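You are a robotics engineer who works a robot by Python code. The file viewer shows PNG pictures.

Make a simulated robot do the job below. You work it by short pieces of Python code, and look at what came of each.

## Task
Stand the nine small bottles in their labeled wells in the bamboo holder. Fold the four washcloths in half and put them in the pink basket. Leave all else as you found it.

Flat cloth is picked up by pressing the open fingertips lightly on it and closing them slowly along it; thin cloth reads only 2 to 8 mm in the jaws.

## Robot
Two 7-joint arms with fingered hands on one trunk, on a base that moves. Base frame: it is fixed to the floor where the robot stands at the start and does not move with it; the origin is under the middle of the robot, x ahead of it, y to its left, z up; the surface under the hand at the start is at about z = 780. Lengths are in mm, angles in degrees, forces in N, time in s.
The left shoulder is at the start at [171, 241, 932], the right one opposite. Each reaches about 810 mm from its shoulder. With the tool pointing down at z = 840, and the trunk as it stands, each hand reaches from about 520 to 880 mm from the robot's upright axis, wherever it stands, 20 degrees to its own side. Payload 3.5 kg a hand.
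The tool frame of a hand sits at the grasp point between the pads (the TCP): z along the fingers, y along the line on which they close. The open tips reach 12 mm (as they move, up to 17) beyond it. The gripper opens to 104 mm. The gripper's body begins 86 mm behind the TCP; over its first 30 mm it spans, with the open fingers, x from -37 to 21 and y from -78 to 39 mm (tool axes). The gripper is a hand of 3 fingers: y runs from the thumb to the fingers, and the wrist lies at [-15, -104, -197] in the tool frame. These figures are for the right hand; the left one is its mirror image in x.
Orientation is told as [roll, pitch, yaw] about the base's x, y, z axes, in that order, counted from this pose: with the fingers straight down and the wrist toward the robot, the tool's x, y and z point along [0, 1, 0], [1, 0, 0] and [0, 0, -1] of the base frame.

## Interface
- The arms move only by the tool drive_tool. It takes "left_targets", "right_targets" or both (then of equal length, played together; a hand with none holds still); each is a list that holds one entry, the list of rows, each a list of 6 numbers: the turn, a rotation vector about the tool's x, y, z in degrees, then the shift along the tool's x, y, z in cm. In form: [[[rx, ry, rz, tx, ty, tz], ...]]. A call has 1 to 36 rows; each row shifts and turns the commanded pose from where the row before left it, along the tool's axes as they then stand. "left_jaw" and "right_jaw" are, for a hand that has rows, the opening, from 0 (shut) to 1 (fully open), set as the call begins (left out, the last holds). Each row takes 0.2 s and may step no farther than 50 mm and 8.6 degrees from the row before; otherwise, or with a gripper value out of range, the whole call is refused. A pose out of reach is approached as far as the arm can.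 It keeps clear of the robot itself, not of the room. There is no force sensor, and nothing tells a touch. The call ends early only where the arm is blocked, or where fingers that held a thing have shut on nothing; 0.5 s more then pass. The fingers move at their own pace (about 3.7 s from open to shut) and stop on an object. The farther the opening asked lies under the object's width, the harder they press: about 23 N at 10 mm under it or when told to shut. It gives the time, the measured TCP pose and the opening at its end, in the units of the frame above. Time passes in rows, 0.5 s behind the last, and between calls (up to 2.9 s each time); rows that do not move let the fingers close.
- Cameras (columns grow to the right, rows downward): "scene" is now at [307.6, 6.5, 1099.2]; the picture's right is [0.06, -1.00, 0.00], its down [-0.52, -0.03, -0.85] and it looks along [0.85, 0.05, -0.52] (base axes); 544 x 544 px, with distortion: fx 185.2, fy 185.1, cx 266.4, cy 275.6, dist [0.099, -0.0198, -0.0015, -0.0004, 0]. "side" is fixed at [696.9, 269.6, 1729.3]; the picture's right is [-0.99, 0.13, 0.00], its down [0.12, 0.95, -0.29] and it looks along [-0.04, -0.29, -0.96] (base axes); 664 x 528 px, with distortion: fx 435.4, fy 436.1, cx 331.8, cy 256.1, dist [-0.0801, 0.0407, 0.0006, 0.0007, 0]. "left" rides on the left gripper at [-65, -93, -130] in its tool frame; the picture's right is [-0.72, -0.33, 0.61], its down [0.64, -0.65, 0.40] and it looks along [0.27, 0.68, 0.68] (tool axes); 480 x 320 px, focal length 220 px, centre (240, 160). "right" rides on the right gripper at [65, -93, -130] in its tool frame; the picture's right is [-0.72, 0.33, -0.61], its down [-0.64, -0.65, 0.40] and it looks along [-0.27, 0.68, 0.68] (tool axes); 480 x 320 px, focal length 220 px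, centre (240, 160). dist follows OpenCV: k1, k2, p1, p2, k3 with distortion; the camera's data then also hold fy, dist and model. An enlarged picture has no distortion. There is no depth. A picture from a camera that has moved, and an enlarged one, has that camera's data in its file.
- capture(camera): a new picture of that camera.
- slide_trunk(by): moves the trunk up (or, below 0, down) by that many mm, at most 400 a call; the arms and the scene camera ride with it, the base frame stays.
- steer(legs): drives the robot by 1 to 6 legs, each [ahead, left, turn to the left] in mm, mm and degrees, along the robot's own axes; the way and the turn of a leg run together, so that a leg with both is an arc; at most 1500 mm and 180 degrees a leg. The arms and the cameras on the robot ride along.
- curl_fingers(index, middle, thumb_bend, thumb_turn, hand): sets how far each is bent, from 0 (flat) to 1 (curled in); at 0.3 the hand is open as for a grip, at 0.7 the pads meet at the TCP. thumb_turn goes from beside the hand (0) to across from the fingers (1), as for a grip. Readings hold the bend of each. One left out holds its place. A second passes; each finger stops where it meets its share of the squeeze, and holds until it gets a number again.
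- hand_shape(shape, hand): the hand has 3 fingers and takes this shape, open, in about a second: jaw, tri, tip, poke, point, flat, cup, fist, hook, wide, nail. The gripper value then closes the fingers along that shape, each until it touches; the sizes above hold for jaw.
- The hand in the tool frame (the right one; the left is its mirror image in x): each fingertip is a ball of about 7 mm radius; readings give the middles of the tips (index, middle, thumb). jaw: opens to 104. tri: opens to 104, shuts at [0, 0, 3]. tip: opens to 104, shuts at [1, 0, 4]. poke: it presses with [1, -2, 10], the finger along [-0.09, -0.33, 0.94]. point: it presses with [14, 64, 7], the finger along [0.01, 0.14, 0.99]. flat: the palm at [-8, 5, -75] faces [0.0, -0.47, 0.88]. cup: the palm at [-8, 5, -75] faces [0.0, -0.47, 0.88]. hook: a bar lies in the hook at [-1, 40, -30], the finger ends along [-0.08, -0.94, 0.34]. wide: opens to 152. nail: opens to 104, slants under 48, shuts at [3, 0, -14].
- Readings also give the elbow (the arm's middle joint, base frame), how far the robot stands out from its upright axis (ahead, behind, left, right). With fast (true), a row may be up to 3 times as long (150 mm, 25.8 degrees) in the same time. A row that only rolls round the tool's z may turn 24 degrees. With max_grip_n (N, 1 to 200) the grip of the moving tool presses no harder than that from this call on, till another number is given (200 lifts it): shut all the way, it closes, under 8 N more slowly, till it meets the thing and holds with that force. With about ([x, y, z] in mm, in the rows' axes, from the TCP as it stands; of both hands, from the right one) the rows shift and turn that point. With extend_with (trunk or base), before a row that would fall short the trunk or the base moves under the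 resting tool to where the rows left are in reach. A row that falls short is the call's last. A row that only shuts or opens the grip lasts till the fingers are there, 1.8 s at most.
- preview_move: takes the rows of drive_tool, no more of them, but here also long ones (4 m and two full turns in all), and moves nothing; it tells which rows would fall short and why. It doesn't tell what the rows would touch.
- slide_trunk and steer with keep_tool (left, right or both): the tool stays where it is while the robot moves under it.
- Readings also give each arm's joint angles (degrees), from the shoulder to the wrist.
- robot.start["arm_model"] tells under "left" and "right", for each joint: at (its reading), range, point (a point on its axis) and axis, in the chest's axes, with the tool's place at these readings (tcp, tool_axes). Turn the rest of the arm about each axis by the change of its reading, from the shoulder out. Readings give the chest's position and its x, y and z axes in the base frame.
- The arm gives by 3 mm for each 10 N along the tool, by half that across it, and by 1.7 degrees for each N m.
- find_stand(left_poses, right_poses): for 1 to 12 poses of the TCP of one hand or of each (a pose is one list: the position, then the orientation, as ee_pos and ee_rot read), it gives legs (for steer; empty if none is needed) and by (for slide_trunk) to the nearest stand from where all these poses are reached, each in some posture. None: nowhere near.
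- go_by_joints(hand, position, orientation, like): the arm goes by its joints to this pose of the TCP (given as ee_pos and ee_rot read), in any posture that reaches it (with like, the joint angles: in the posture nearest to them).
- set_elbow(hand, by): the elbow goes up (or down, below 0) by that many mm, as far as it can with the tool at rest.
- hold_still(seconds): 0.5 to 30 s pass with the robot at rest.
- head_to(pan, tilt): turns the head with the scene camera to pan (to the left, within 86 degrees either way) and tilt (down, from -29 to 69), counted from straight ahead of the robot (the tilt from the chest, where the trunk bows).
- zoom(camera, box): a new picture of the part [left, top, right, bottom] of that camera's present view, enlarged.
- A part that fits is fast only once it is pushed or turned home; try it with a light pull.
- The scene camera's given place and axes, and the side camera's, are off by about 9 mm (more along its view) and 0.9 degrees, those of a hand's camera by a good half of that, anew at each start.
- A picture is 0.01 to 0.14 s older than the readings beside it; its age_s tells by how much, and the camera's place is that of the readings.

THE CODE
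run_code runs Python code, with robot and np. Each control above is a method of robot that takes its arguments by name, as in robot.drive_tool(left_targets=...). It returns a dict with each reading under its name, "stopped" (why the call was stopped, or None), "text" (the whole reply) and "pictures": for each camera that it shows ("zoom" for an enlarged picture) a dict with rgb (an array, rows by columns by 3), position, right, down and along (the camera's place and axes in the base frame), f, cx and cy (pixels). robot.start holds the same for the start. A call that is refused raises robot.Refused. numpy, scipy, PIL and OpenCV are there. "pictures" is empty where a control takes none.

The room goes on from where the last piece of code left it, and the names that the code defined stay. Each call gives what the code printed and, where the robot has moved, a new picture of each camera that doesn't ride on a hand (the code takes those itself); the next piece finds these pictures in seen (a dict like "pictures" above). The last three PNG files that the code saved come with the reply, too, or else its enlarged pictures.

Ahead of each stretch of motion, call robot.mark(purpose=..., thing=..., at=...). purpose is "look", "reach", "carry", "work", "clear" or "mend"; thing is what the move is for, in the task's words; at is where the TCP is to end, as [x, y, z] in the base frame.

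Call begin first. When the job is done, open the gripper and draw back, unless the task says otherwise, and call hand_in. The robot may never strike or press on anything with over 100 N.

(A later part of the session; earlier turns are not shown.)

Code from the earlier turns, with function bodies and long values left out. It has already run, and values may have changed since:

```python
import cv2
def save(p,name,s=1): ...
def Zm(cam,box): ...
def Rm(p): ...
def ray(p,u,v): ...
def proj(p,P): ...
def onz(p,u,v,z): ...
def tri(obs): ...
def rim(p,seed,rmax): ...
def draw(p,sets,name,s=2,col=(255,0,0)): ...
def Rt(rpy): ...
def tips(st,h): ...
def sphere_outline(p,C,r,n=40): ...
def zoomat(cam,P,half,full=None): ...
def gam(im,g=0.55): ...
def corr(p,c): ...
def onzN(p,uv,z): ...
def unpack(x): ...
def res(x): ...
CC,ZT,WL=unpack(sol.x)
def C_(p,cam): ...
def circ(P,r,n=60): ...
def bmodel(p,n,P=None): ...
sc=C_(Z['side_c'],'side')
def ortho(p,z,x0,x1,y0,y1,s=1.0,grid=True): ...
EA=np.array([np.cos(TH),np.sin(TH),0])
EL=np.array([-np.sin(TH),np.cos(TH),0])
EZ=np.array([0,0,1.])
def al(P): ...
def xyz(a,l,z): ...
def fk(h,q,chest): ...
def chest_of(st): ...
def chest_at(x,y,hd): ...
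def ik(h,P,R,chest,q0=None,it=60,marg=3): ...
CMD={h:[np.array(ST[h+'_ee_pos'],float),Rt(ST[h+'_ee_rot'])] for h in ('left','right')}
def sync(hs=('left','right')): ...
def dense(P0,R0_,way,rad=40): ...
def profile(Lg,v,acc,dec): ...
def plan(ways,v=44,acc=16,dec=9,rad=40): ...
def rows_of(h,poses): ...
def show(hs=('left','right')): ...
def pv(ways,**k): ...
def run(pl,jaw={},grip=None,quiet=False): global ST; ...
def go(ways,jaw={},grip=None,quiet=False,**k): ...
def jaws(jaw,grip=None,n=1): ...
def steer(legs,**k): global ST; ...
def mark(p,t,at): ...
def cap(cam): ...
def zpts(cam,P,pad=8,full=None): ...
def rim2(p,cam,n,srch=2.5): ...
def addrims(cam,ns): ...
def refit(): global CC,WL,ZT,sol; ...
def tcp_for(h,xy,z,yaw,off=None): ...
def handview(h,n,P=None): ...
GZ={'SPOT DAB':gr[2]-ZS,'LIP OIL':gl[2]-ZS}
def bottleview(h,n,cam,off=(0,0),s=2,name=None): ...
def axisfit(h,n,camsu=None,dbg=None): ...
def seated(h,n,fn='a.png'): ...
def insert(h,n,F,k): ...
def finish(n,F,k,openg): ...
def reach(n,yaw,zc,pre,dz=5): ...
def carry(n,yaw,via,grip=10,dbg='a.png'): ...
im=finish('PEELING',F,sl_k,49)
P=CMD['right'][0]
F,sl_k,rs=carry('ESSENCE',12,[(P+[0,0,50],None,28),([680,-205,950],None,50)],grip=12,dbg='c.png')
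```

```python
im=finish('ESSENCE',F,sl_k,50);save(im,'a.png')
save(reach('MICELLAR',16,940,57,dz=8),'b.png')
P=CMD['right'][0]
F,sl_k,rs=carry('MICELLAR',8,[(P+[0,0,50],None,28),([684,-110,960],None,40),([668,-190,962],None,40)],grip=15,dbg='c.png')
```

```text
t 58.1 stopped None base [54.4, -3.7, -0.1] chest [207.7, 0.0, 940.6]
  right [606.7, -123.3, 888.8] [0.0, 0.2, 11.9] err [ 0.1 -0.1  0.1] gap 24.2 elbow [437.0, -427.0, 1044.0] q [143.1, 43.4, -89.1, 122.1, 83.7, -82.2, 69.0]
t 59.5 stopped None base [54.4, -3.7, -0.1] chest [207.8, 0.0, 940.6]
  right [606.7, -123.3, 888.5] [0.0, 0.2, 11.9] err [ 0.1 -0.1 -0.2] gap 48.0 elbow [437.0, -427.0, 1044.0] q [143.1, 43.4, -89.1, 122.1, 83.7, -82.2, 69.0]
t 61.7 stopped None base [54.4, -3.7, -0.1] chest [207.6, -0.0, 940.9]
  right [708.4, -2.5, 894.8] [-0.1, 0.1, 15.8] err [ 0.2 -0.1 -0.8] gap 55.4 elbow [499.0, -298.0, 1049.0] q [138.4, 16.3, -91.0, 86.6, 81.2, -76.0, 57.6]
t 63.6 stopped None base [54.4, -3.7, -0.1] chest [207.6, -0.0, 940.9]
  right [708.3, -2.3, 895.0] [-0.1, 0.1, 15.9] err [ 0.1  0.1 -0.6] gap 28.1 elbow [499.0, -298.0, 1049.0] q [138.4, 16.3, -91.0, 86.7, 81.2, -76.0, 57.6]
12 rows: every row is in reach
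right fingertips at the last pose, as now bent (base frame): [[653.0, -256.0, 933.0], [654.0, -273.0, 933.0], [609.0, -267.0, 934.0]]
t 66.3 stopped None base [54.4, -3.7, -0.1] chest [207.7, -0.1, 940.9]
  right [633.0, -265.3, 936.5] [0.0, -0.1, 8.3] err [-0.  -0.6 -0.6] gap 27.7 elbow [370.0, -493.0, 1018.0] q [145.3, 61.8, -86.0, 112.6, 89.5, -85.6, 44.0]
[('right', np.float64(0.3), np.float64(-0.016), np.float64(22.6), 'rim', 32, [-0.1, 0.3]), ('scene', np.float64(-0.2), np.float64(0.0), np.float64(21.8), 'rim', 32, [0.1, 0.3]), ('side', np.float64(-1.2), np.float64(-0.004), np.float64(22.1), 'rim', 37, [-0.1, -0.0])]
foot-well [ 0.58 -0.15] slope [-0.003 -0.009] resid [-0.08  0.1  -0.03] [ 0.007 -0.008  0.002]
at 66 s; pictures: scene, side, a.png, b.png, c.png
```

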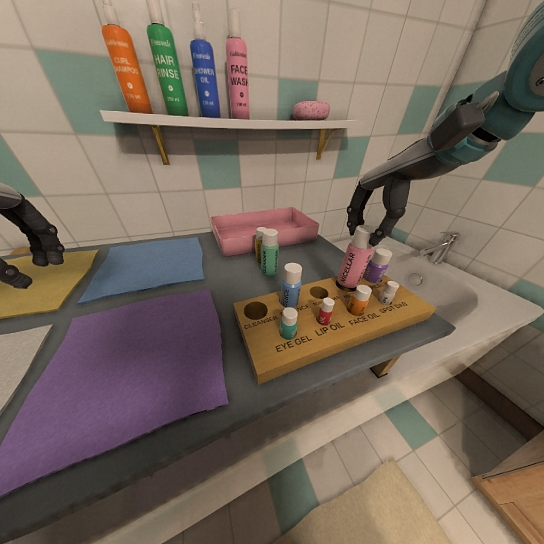

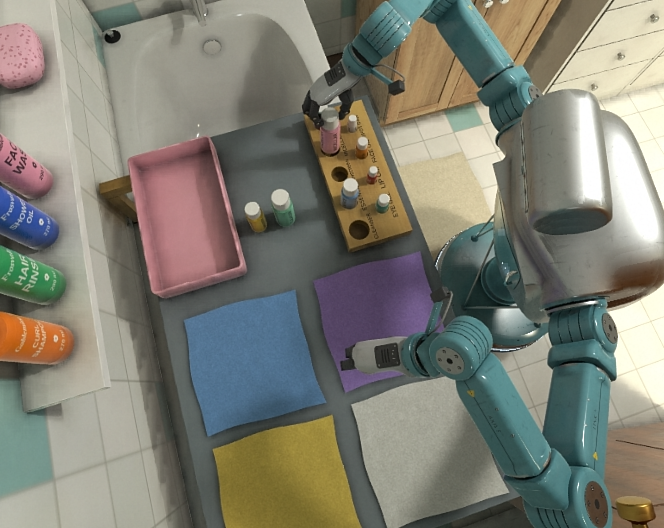

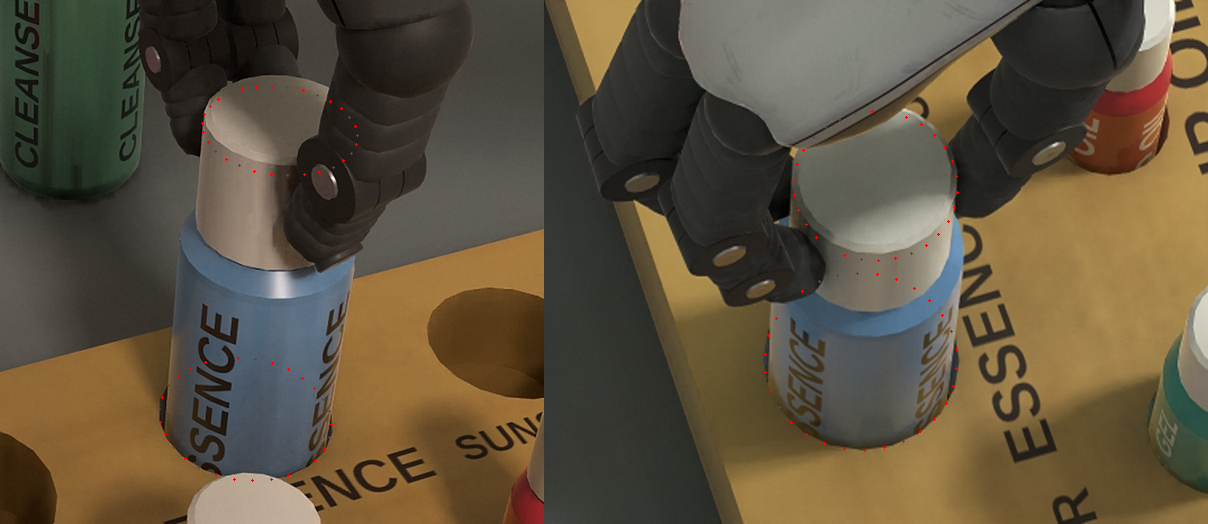

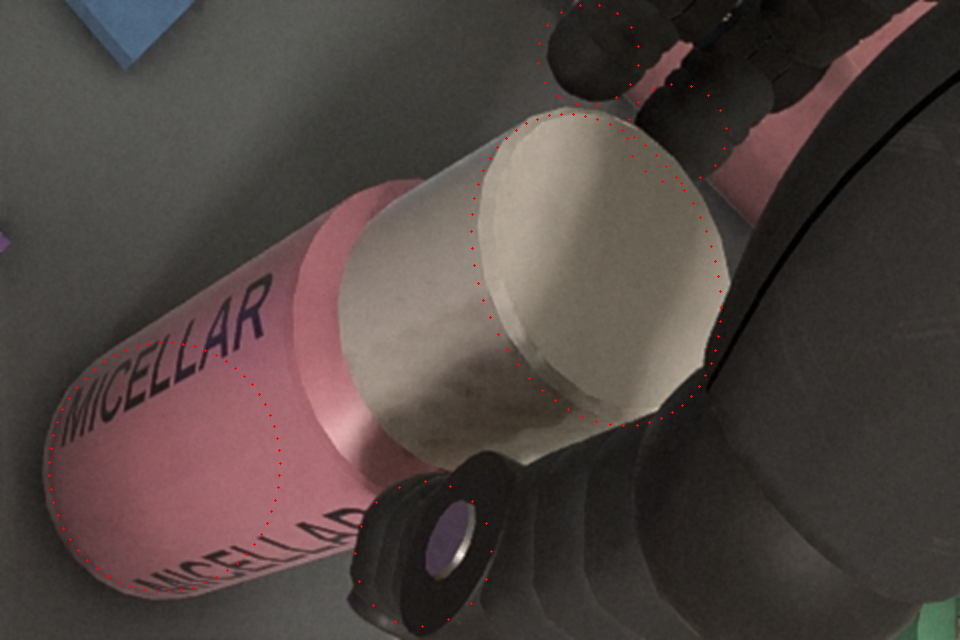

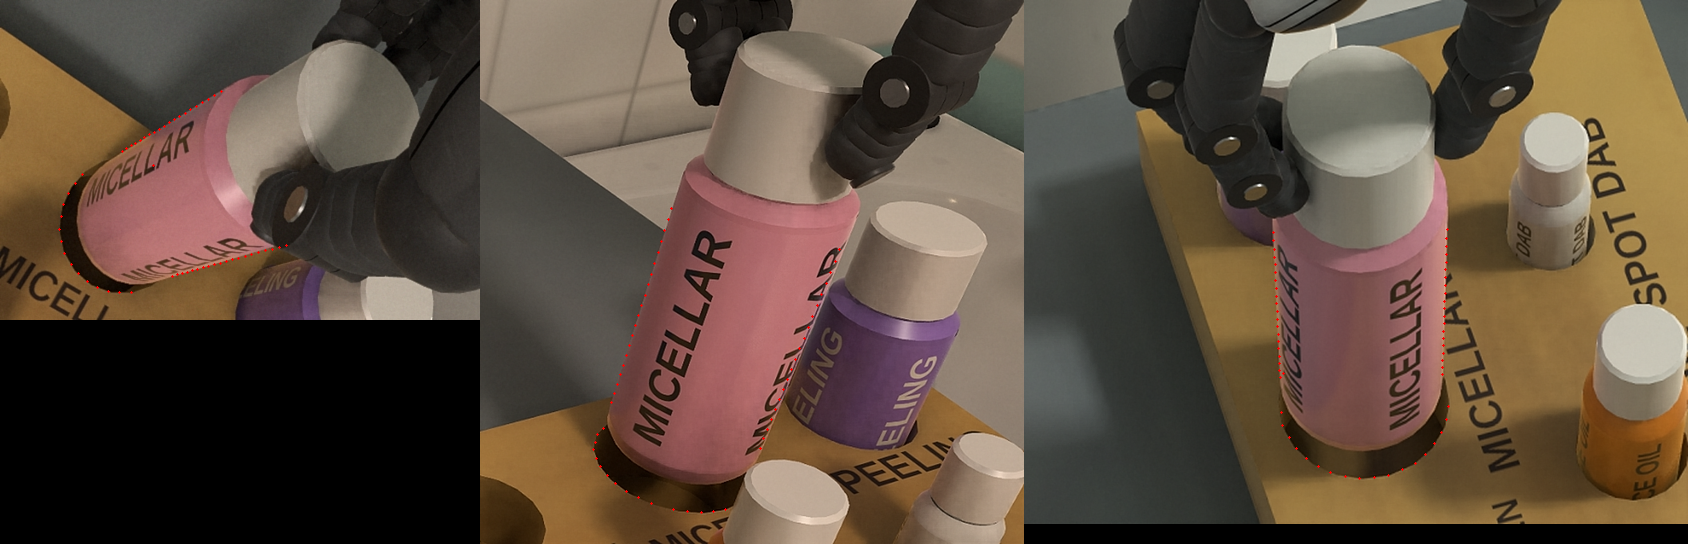

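```python
im=finish('MICELLAR',F,sl_k,56);save(im,'a.png')
save(reach('CLEANSER',10,945,56,dz=6),'b.png')
P=CMD['right'][0]
F,sl_k,rs=carry('CLEANSER',16,[(P+[0,0,48],None,26),([670,-62,958],None,45)],grip=15,dbg='c.png')
```

```text
t 68.0 stopped None base [54.4, -3.7, -0.1] chest [207.5, -0.0, 941.0]
  right [632.6, -265.1, 903.1] [0.0, -0.1, 8.2] err [ 0.1 -0.1 -0. ] gap 27.7 elbow [366.0, -499.0, 1003.0] q [141.5, 64.2, -87.0, 117.0, 86.0, -82.3, 46.1]
t 69.4 stopped None base [54.4, -3.7, -0.1] chest [207.6, -0.0, 941.0]
  right [632.7, -265.1, 903.2] [0.0, -0.1, 8.2] err [ 0.2 -0.1  0.1] gap 55.0 elbow [366.0, -499.0, 1004.0] q [141.5, 64.1, -87.0, 117.0, 86.0, -82.3, 46.0]
t 71.8 stopped None base [54.4, -3.7, -0.1] chest [207.9, -0.0, 940.5]
  right [756.1, -113.8, 891.8] [-0.2, -0.2, 10.0] err [ 0.3 -0.5 -0.3] gap 55.4 elbow [485.0, -361.0, 1033.0] q [136.7, 28.9, -92.1, 85.0, 80.6, -74.5, 48.7]
t 73.7 stopped None base [54.4, -3.7, -0.1] chest [207.9, -0.0, 940.5]
  right [756.1, -113.7, 892.0] [-0.1, -0.2, 10.0] err [ 0.3 -0.4 -0.1] gap 28.5 elbow [485.0, -361.0, 1033.0] q [136.7, 28.9, -92.1, 85.0, 80.6, -74.5, 48.7]
9 rows: every row is in reach
right fingertips at the last pose, as now bent (base frame): [[613.0, -40.0, 929.0], [617.0, -57.0, 929.0], [572.0, -58.0, 930.0]]
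t 76.0 stopped None base [54.4, -3.7, -0.1] chest [207.8, -0.0, 940.7]
  right [594.6, -51.6, 933.0] [0.1, 0.1, 15.9] err [-0.3 -0.4 -0.5] gap 28.1 elbow [459.0, -367.0, 1079.0] q [146.9, 30.2, -85.0, 113.3, 89.0, -84.5, 70.1]
[('right', np.float64(-1.5), np.float64(0.016), np.float64(22.6), 'rim', 30, [-0.3, -0.4]), ('scene', np.float64(-1.1), np.float64(0.016), np.float64(22.3), 'rim', 38, [0.2, -0.1]), ('side', np.float64(-0.5), np.float64(-0.008), np.float64(22.1), 'rim', 34, [0.1, -0.1])]
foot-well [ 0.14 -1.03] slope [-0.003  0.017] resid [-0.07  0.07  0.01] [-0.001  0.001  0.   ]
at 76 s; pictures: scene, side, a.png, b.png, c.png
```

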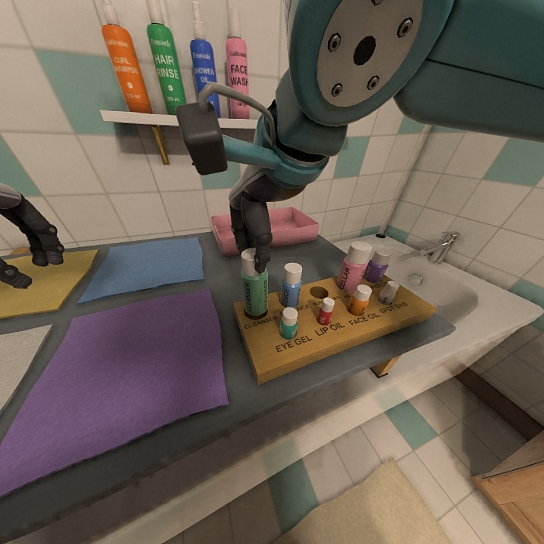

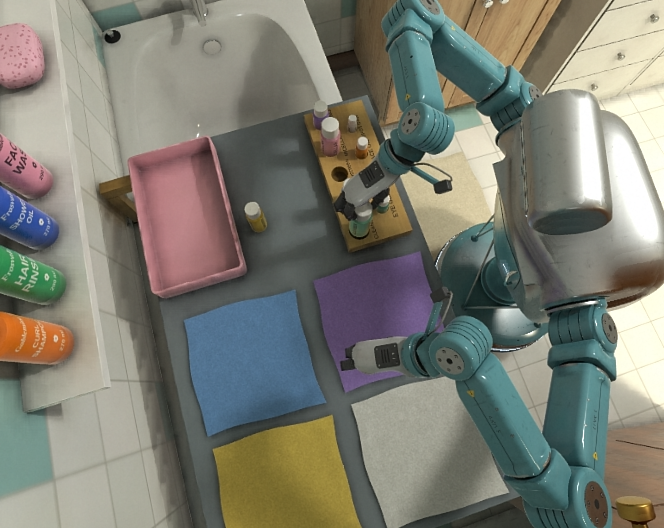

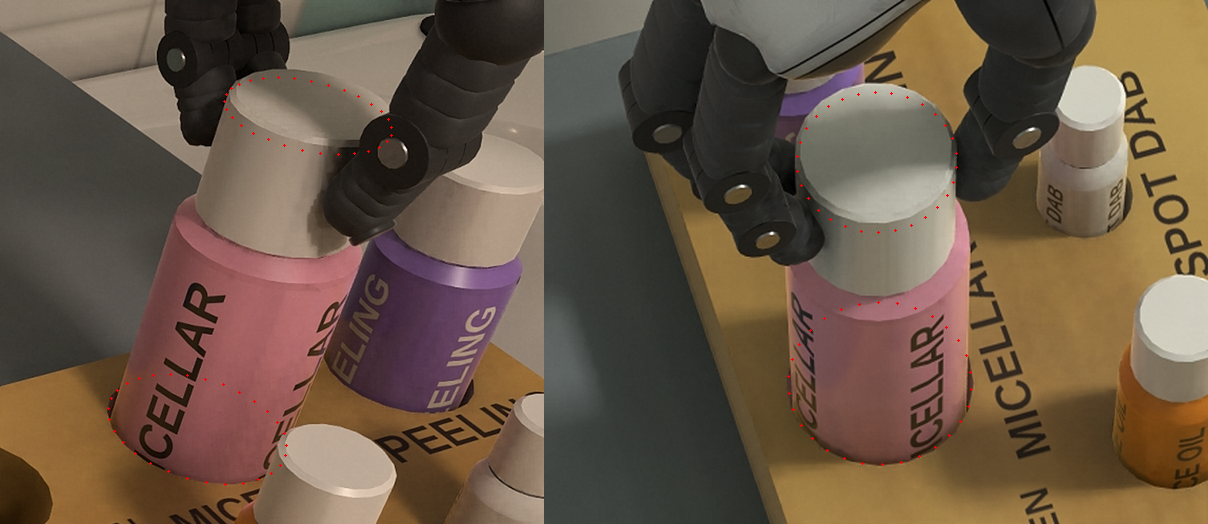

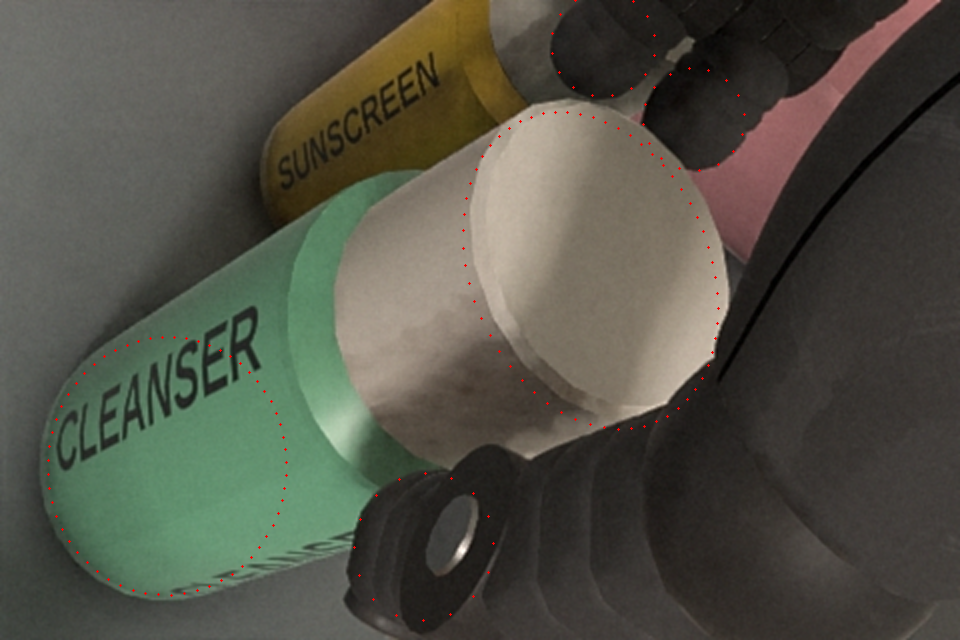

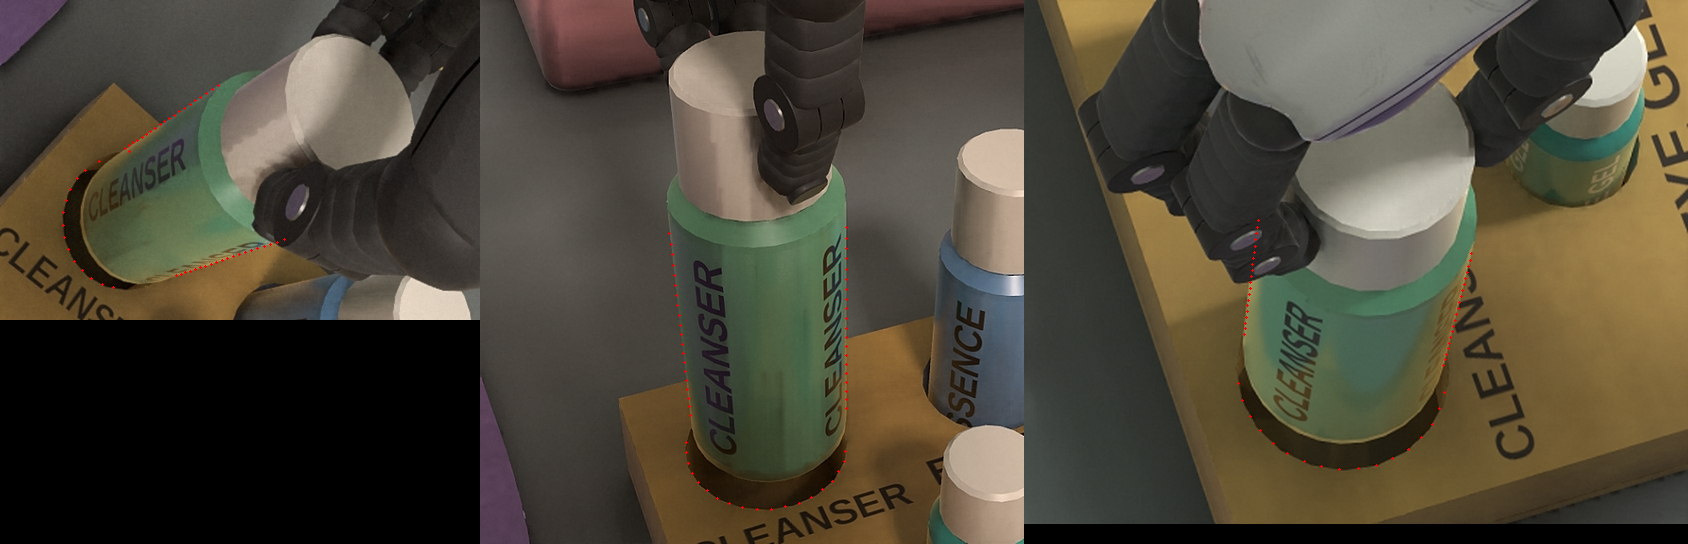

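```python
im=finish('CLEANSER',F,sl_k,54);save(im,'a.png')
save(reach('SUNSCREEN',6,935,50,dz=7),'b.png')
P=CMD['right'][0]
F,sl_k,rs=carry('SUNSCREEN',10,[(P+[0,0,48],None,26),([700,-179,938],[0,0,10],40)],grip=12,dbg='c.png')
```

```text
t 77.5 stopped None base [54.4, -3.7, -0.1] chest [207.7, -0.0, 940.8]
  right [594.9, -51.2, 900.0] [0.1, 0.0, 15.9] err [ 0.4 -0.4  0.4] gap 28.1 elbow [466.0, -371.0, 1064.0] q [143.6, 30.8, -87.0, 117.4, 84.5, -82.6, 73.5]
t 78.9 stopped None base [54.4, -3.7, -0.1] chest [207.7, -0.0, 940.7]
  right [594.7, -51.1, 899.3] [0.1, 0.1, 15.9] err [ 0.2 -0.3 -0.3] gap 53.0 elbow [466.0, -370.0, 1064.0] q [143.6, 30.8, -87.0, 117.5, 84.5, -82.6, 73.5]
t 81.6 stopped None base [54.4, -3.7, -0.1] chest [207.7, -0.0, 940.8]
  right [819.1, -104.5, 871.1] [0.2, -0.1, 5.9] err [ 0.2 -0.8 -0.1] gap 50.7 elbow [508.0, -310.0, 1019.0] q [132.6, 18.8, -93.7, 64.7, 79.7, -70.6, 42.9]
t 83.5 stopped None base [54.4, -3.7, -0.1] chest [207.7, -0.0, 940.8]
  right [819.2, -104.4, 871.0] [0.2, -0.1, 6.0] err [ 0.3 -0.7 -0.2] gap 24.6 elbow [508.0, -311.0, 1019.0] q [132.6, 18.8, -93.7, 64.7, 79.6, -70.5, 43.0]
10 rows: every row is in reach
right fingertips at the last pose, as now bent (base frame): [[638.0, -185.0, 908.0], [640.0, -202.0, 908.0], [599.0, -198.0, 909.0]]
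t 85.9 stopped None base [54.4, -3.7, -0.1] chest [207.7, -0.0, 941.1]
  right [620.6, -194.2, 912.3] [0.0, -0.1, 10.0] err [ 0.3 -0.7 -0.3] gap 24.6 elbow [400.0, -468.0, 1031.0] q [144.2, 54.0, -87.6, 119.2, 86.8, -83.4, 57.0]
[('right', np.float64(-1.3), np.float64(0.02), np.float64(18.8), 'rim', 35, [-0.0, 0.2]), ('scene', np.float64(-1.3), np.float64(0.02), np.float64(18.4), 'rim', 38, [0.1, 0.1]), ('side', np.float64(-2.0), np.float64(0.016), np.float64(18.7), 'rim', 20, [0.0, 0.0])]
foot-well [-0.12 -1.17] slope [0.018 0.013] resid [ 0.1  -0.11  0.02] [-0.001  0.001 -0.   ]
at 86 s; pictures: scene, side, a.png, b.png, c.png
```

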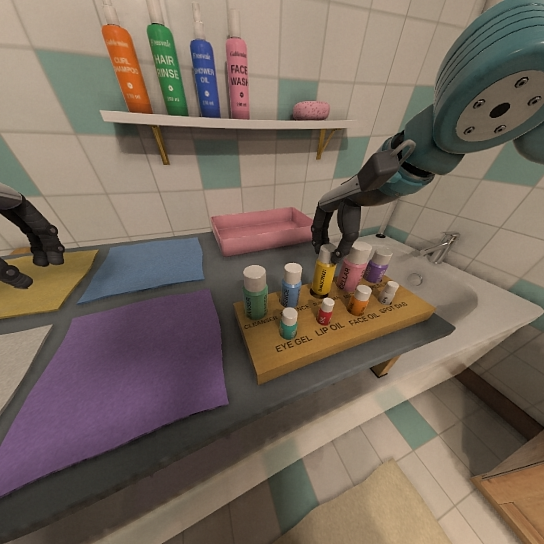

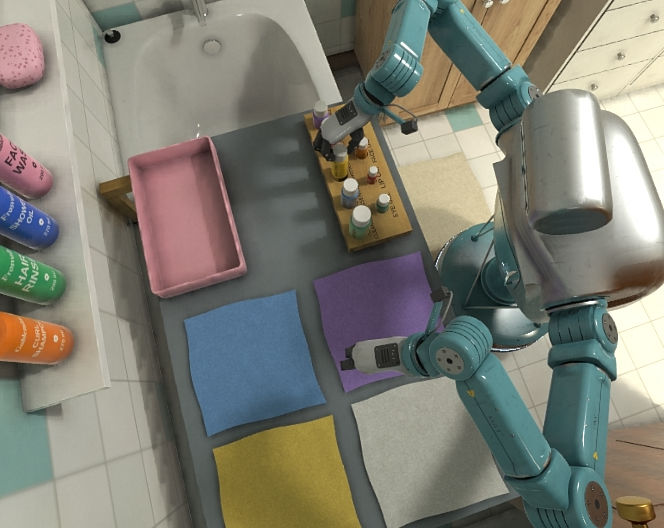

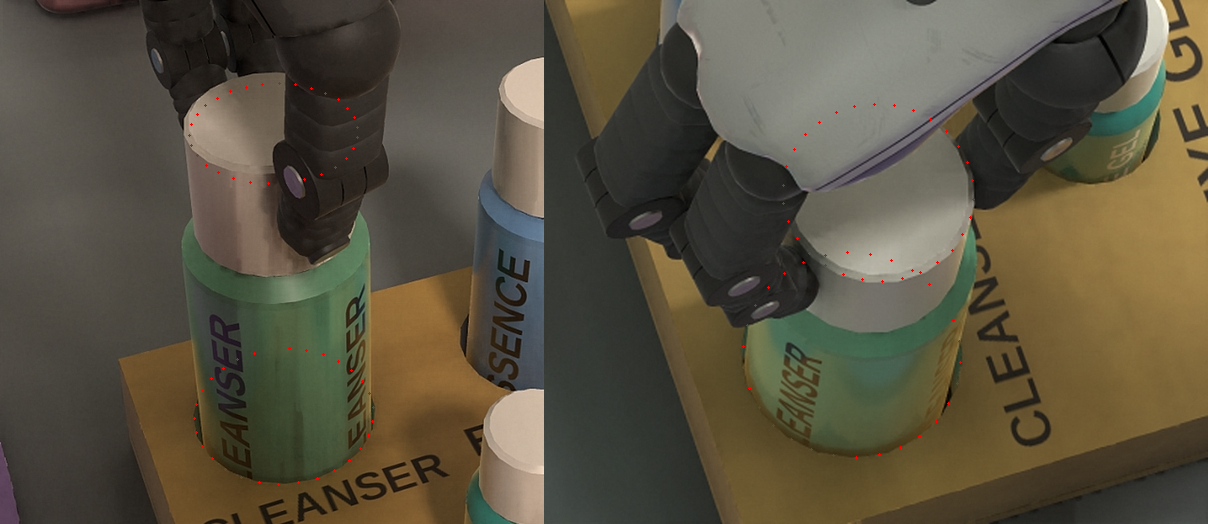

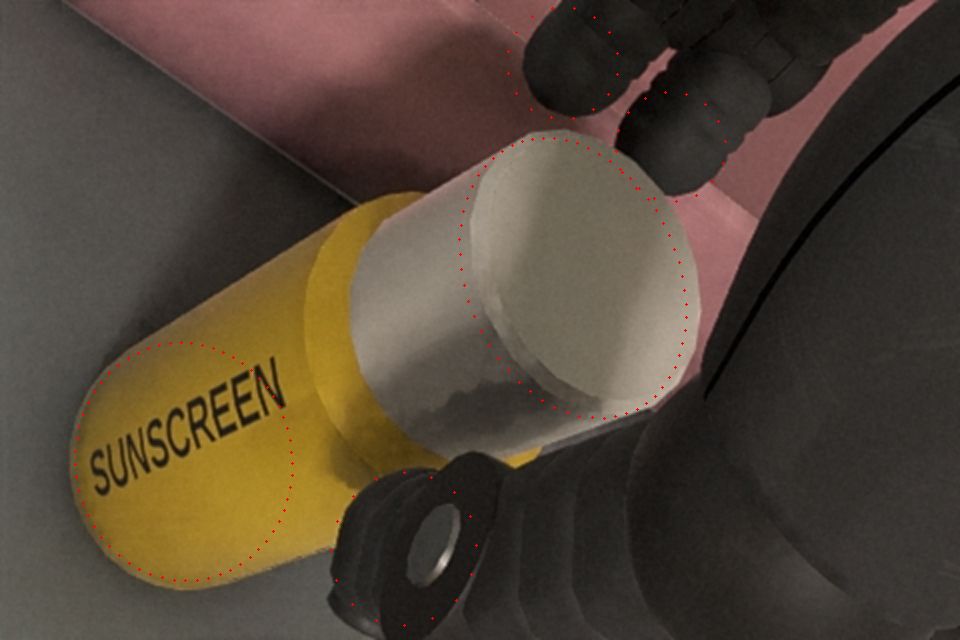

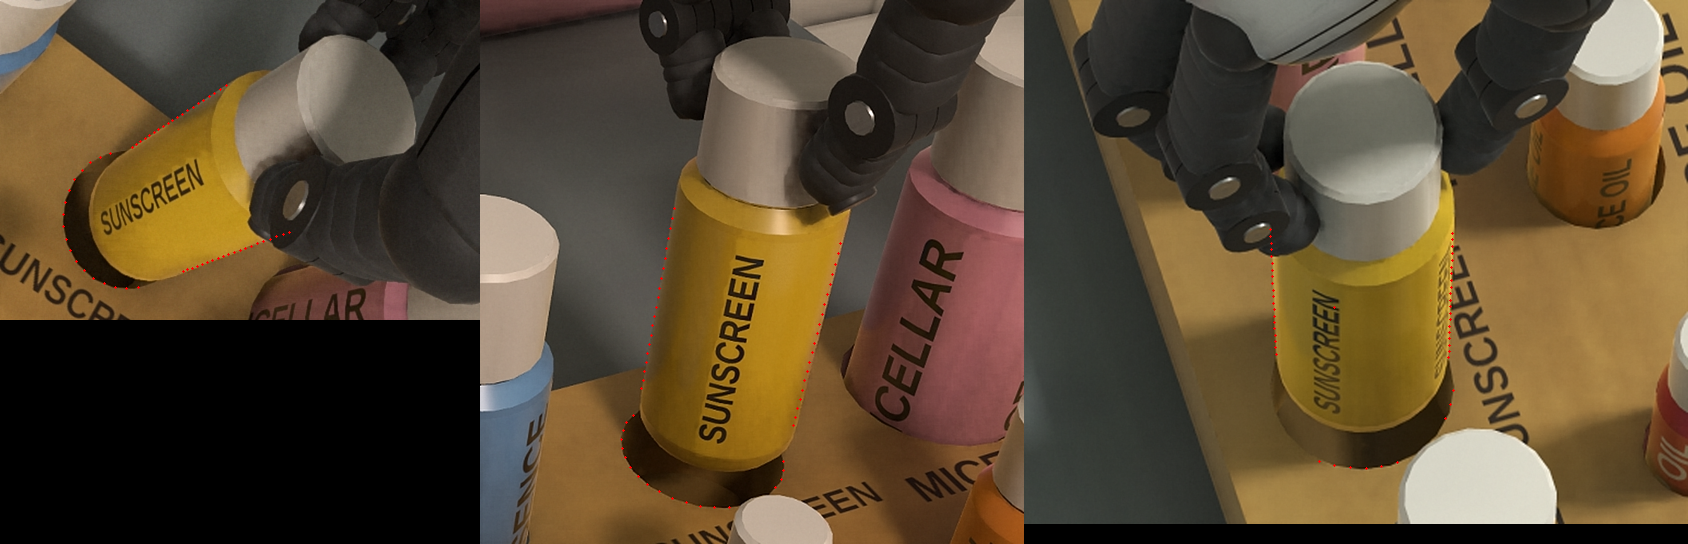

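```python
im=finish('SUNSCREEN',F,sl_k,50);save(im,'a.png')
def bortho(p,z,a0,a1,l0,l1,s=1.0,grid=50):
    As=a1-(np.arange(int((a1-a0)*s))+.5)/s;Ls=l1-(np.arange(int((l1-l0)*s))+.5)/s
    Lg,Ag=np.meshgrid(Ls,As);P=Ag.reshape(-1,1)*EA+Lg.reshape(-1,1)*EL+z*EZ
    uv=(proj(p,P)-(0 if 'dist' in p else .5)).astype(np.float32);uv[((P-p['position'])@p['along'])<1]=-1
    im=cv2.remap(p['rgb'],uv[:,0].reshape(Ag.shape),uv[:,1].reshape(Ag.shape),cv2.INTER_CUBIC).copy()
    if grid:
      for x in range(int(np.ceil(a0/grid))*grid,int(a1),grid):
        r=min(int((a1-x)*s),im.shape[0]-1);im[r,::5]=(255,255,255);cv2.putText(im,str(x),(2,r-2),0,.4,(255,255,0))
      for y in range(int(np.ceil(l0/grid))*grid,int(l1),grid):
        c=min(int((l1-y)*s),im.shape[1]-1);im[::5,c]=(255,255,255);cv2.putText(im,str(y),(c+2,12),0,.4,(255,255,0))
    return im
def boxpts(a0,a1,l0,l1,z0,z1): return np.array([xyz(a,l,z) for a in(a0,a1) for l in(l0,l1) for z in(z0,z1)])
zb=C_(zpts('side',boxpts(830,1050,-490,-130,780,840),4),'side')
save(np.vstack([bortho(zb,838,820,1070,-510,-110,2.4),bortho(zb,785,820,1070,-510,-110,2.4)]),'b.png')
zc=C_(zpts('scene',boxpts(440,1020,-100,190,780,790),4),'scene')
save(np.hstack([bortho(zc,784,430,1030,-110,200,1.8),bortho(sc,784,430,1030,-110,470,1.8)]),'c.png')
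```

```text
t 87.4 stopped None base [54.4, -3.7, -0.1] chest [207.4, -0.1, 941.3]
  right [620.4, -193.8, 878.9] [0.0, -0.1, 10.0] err [-0.  -0.6  0.2] gap 25.0 elbow [401.0, -473.0, 1016.0] q [140.3, 55.6, -89.1, 123.0, 82.2, -80.7, 59.4]
t 88.9 stopped None base [54.4, -3.7, -0.1] chest [207.5, -0.0, 941.2]
  right [620.5, -193.5, 878.6] [0.0, 0.0, 10.1] err [ 0.1 -0.3 -0.1] gap 49.5 elbow [401.0, -473.0, 1016.0] q [140.3, 55.5, -89.1, 123.0, 82.2, -80.8, 59.5]
at 89 s; pictures: scene, side, a.png, b.png, c.png
```

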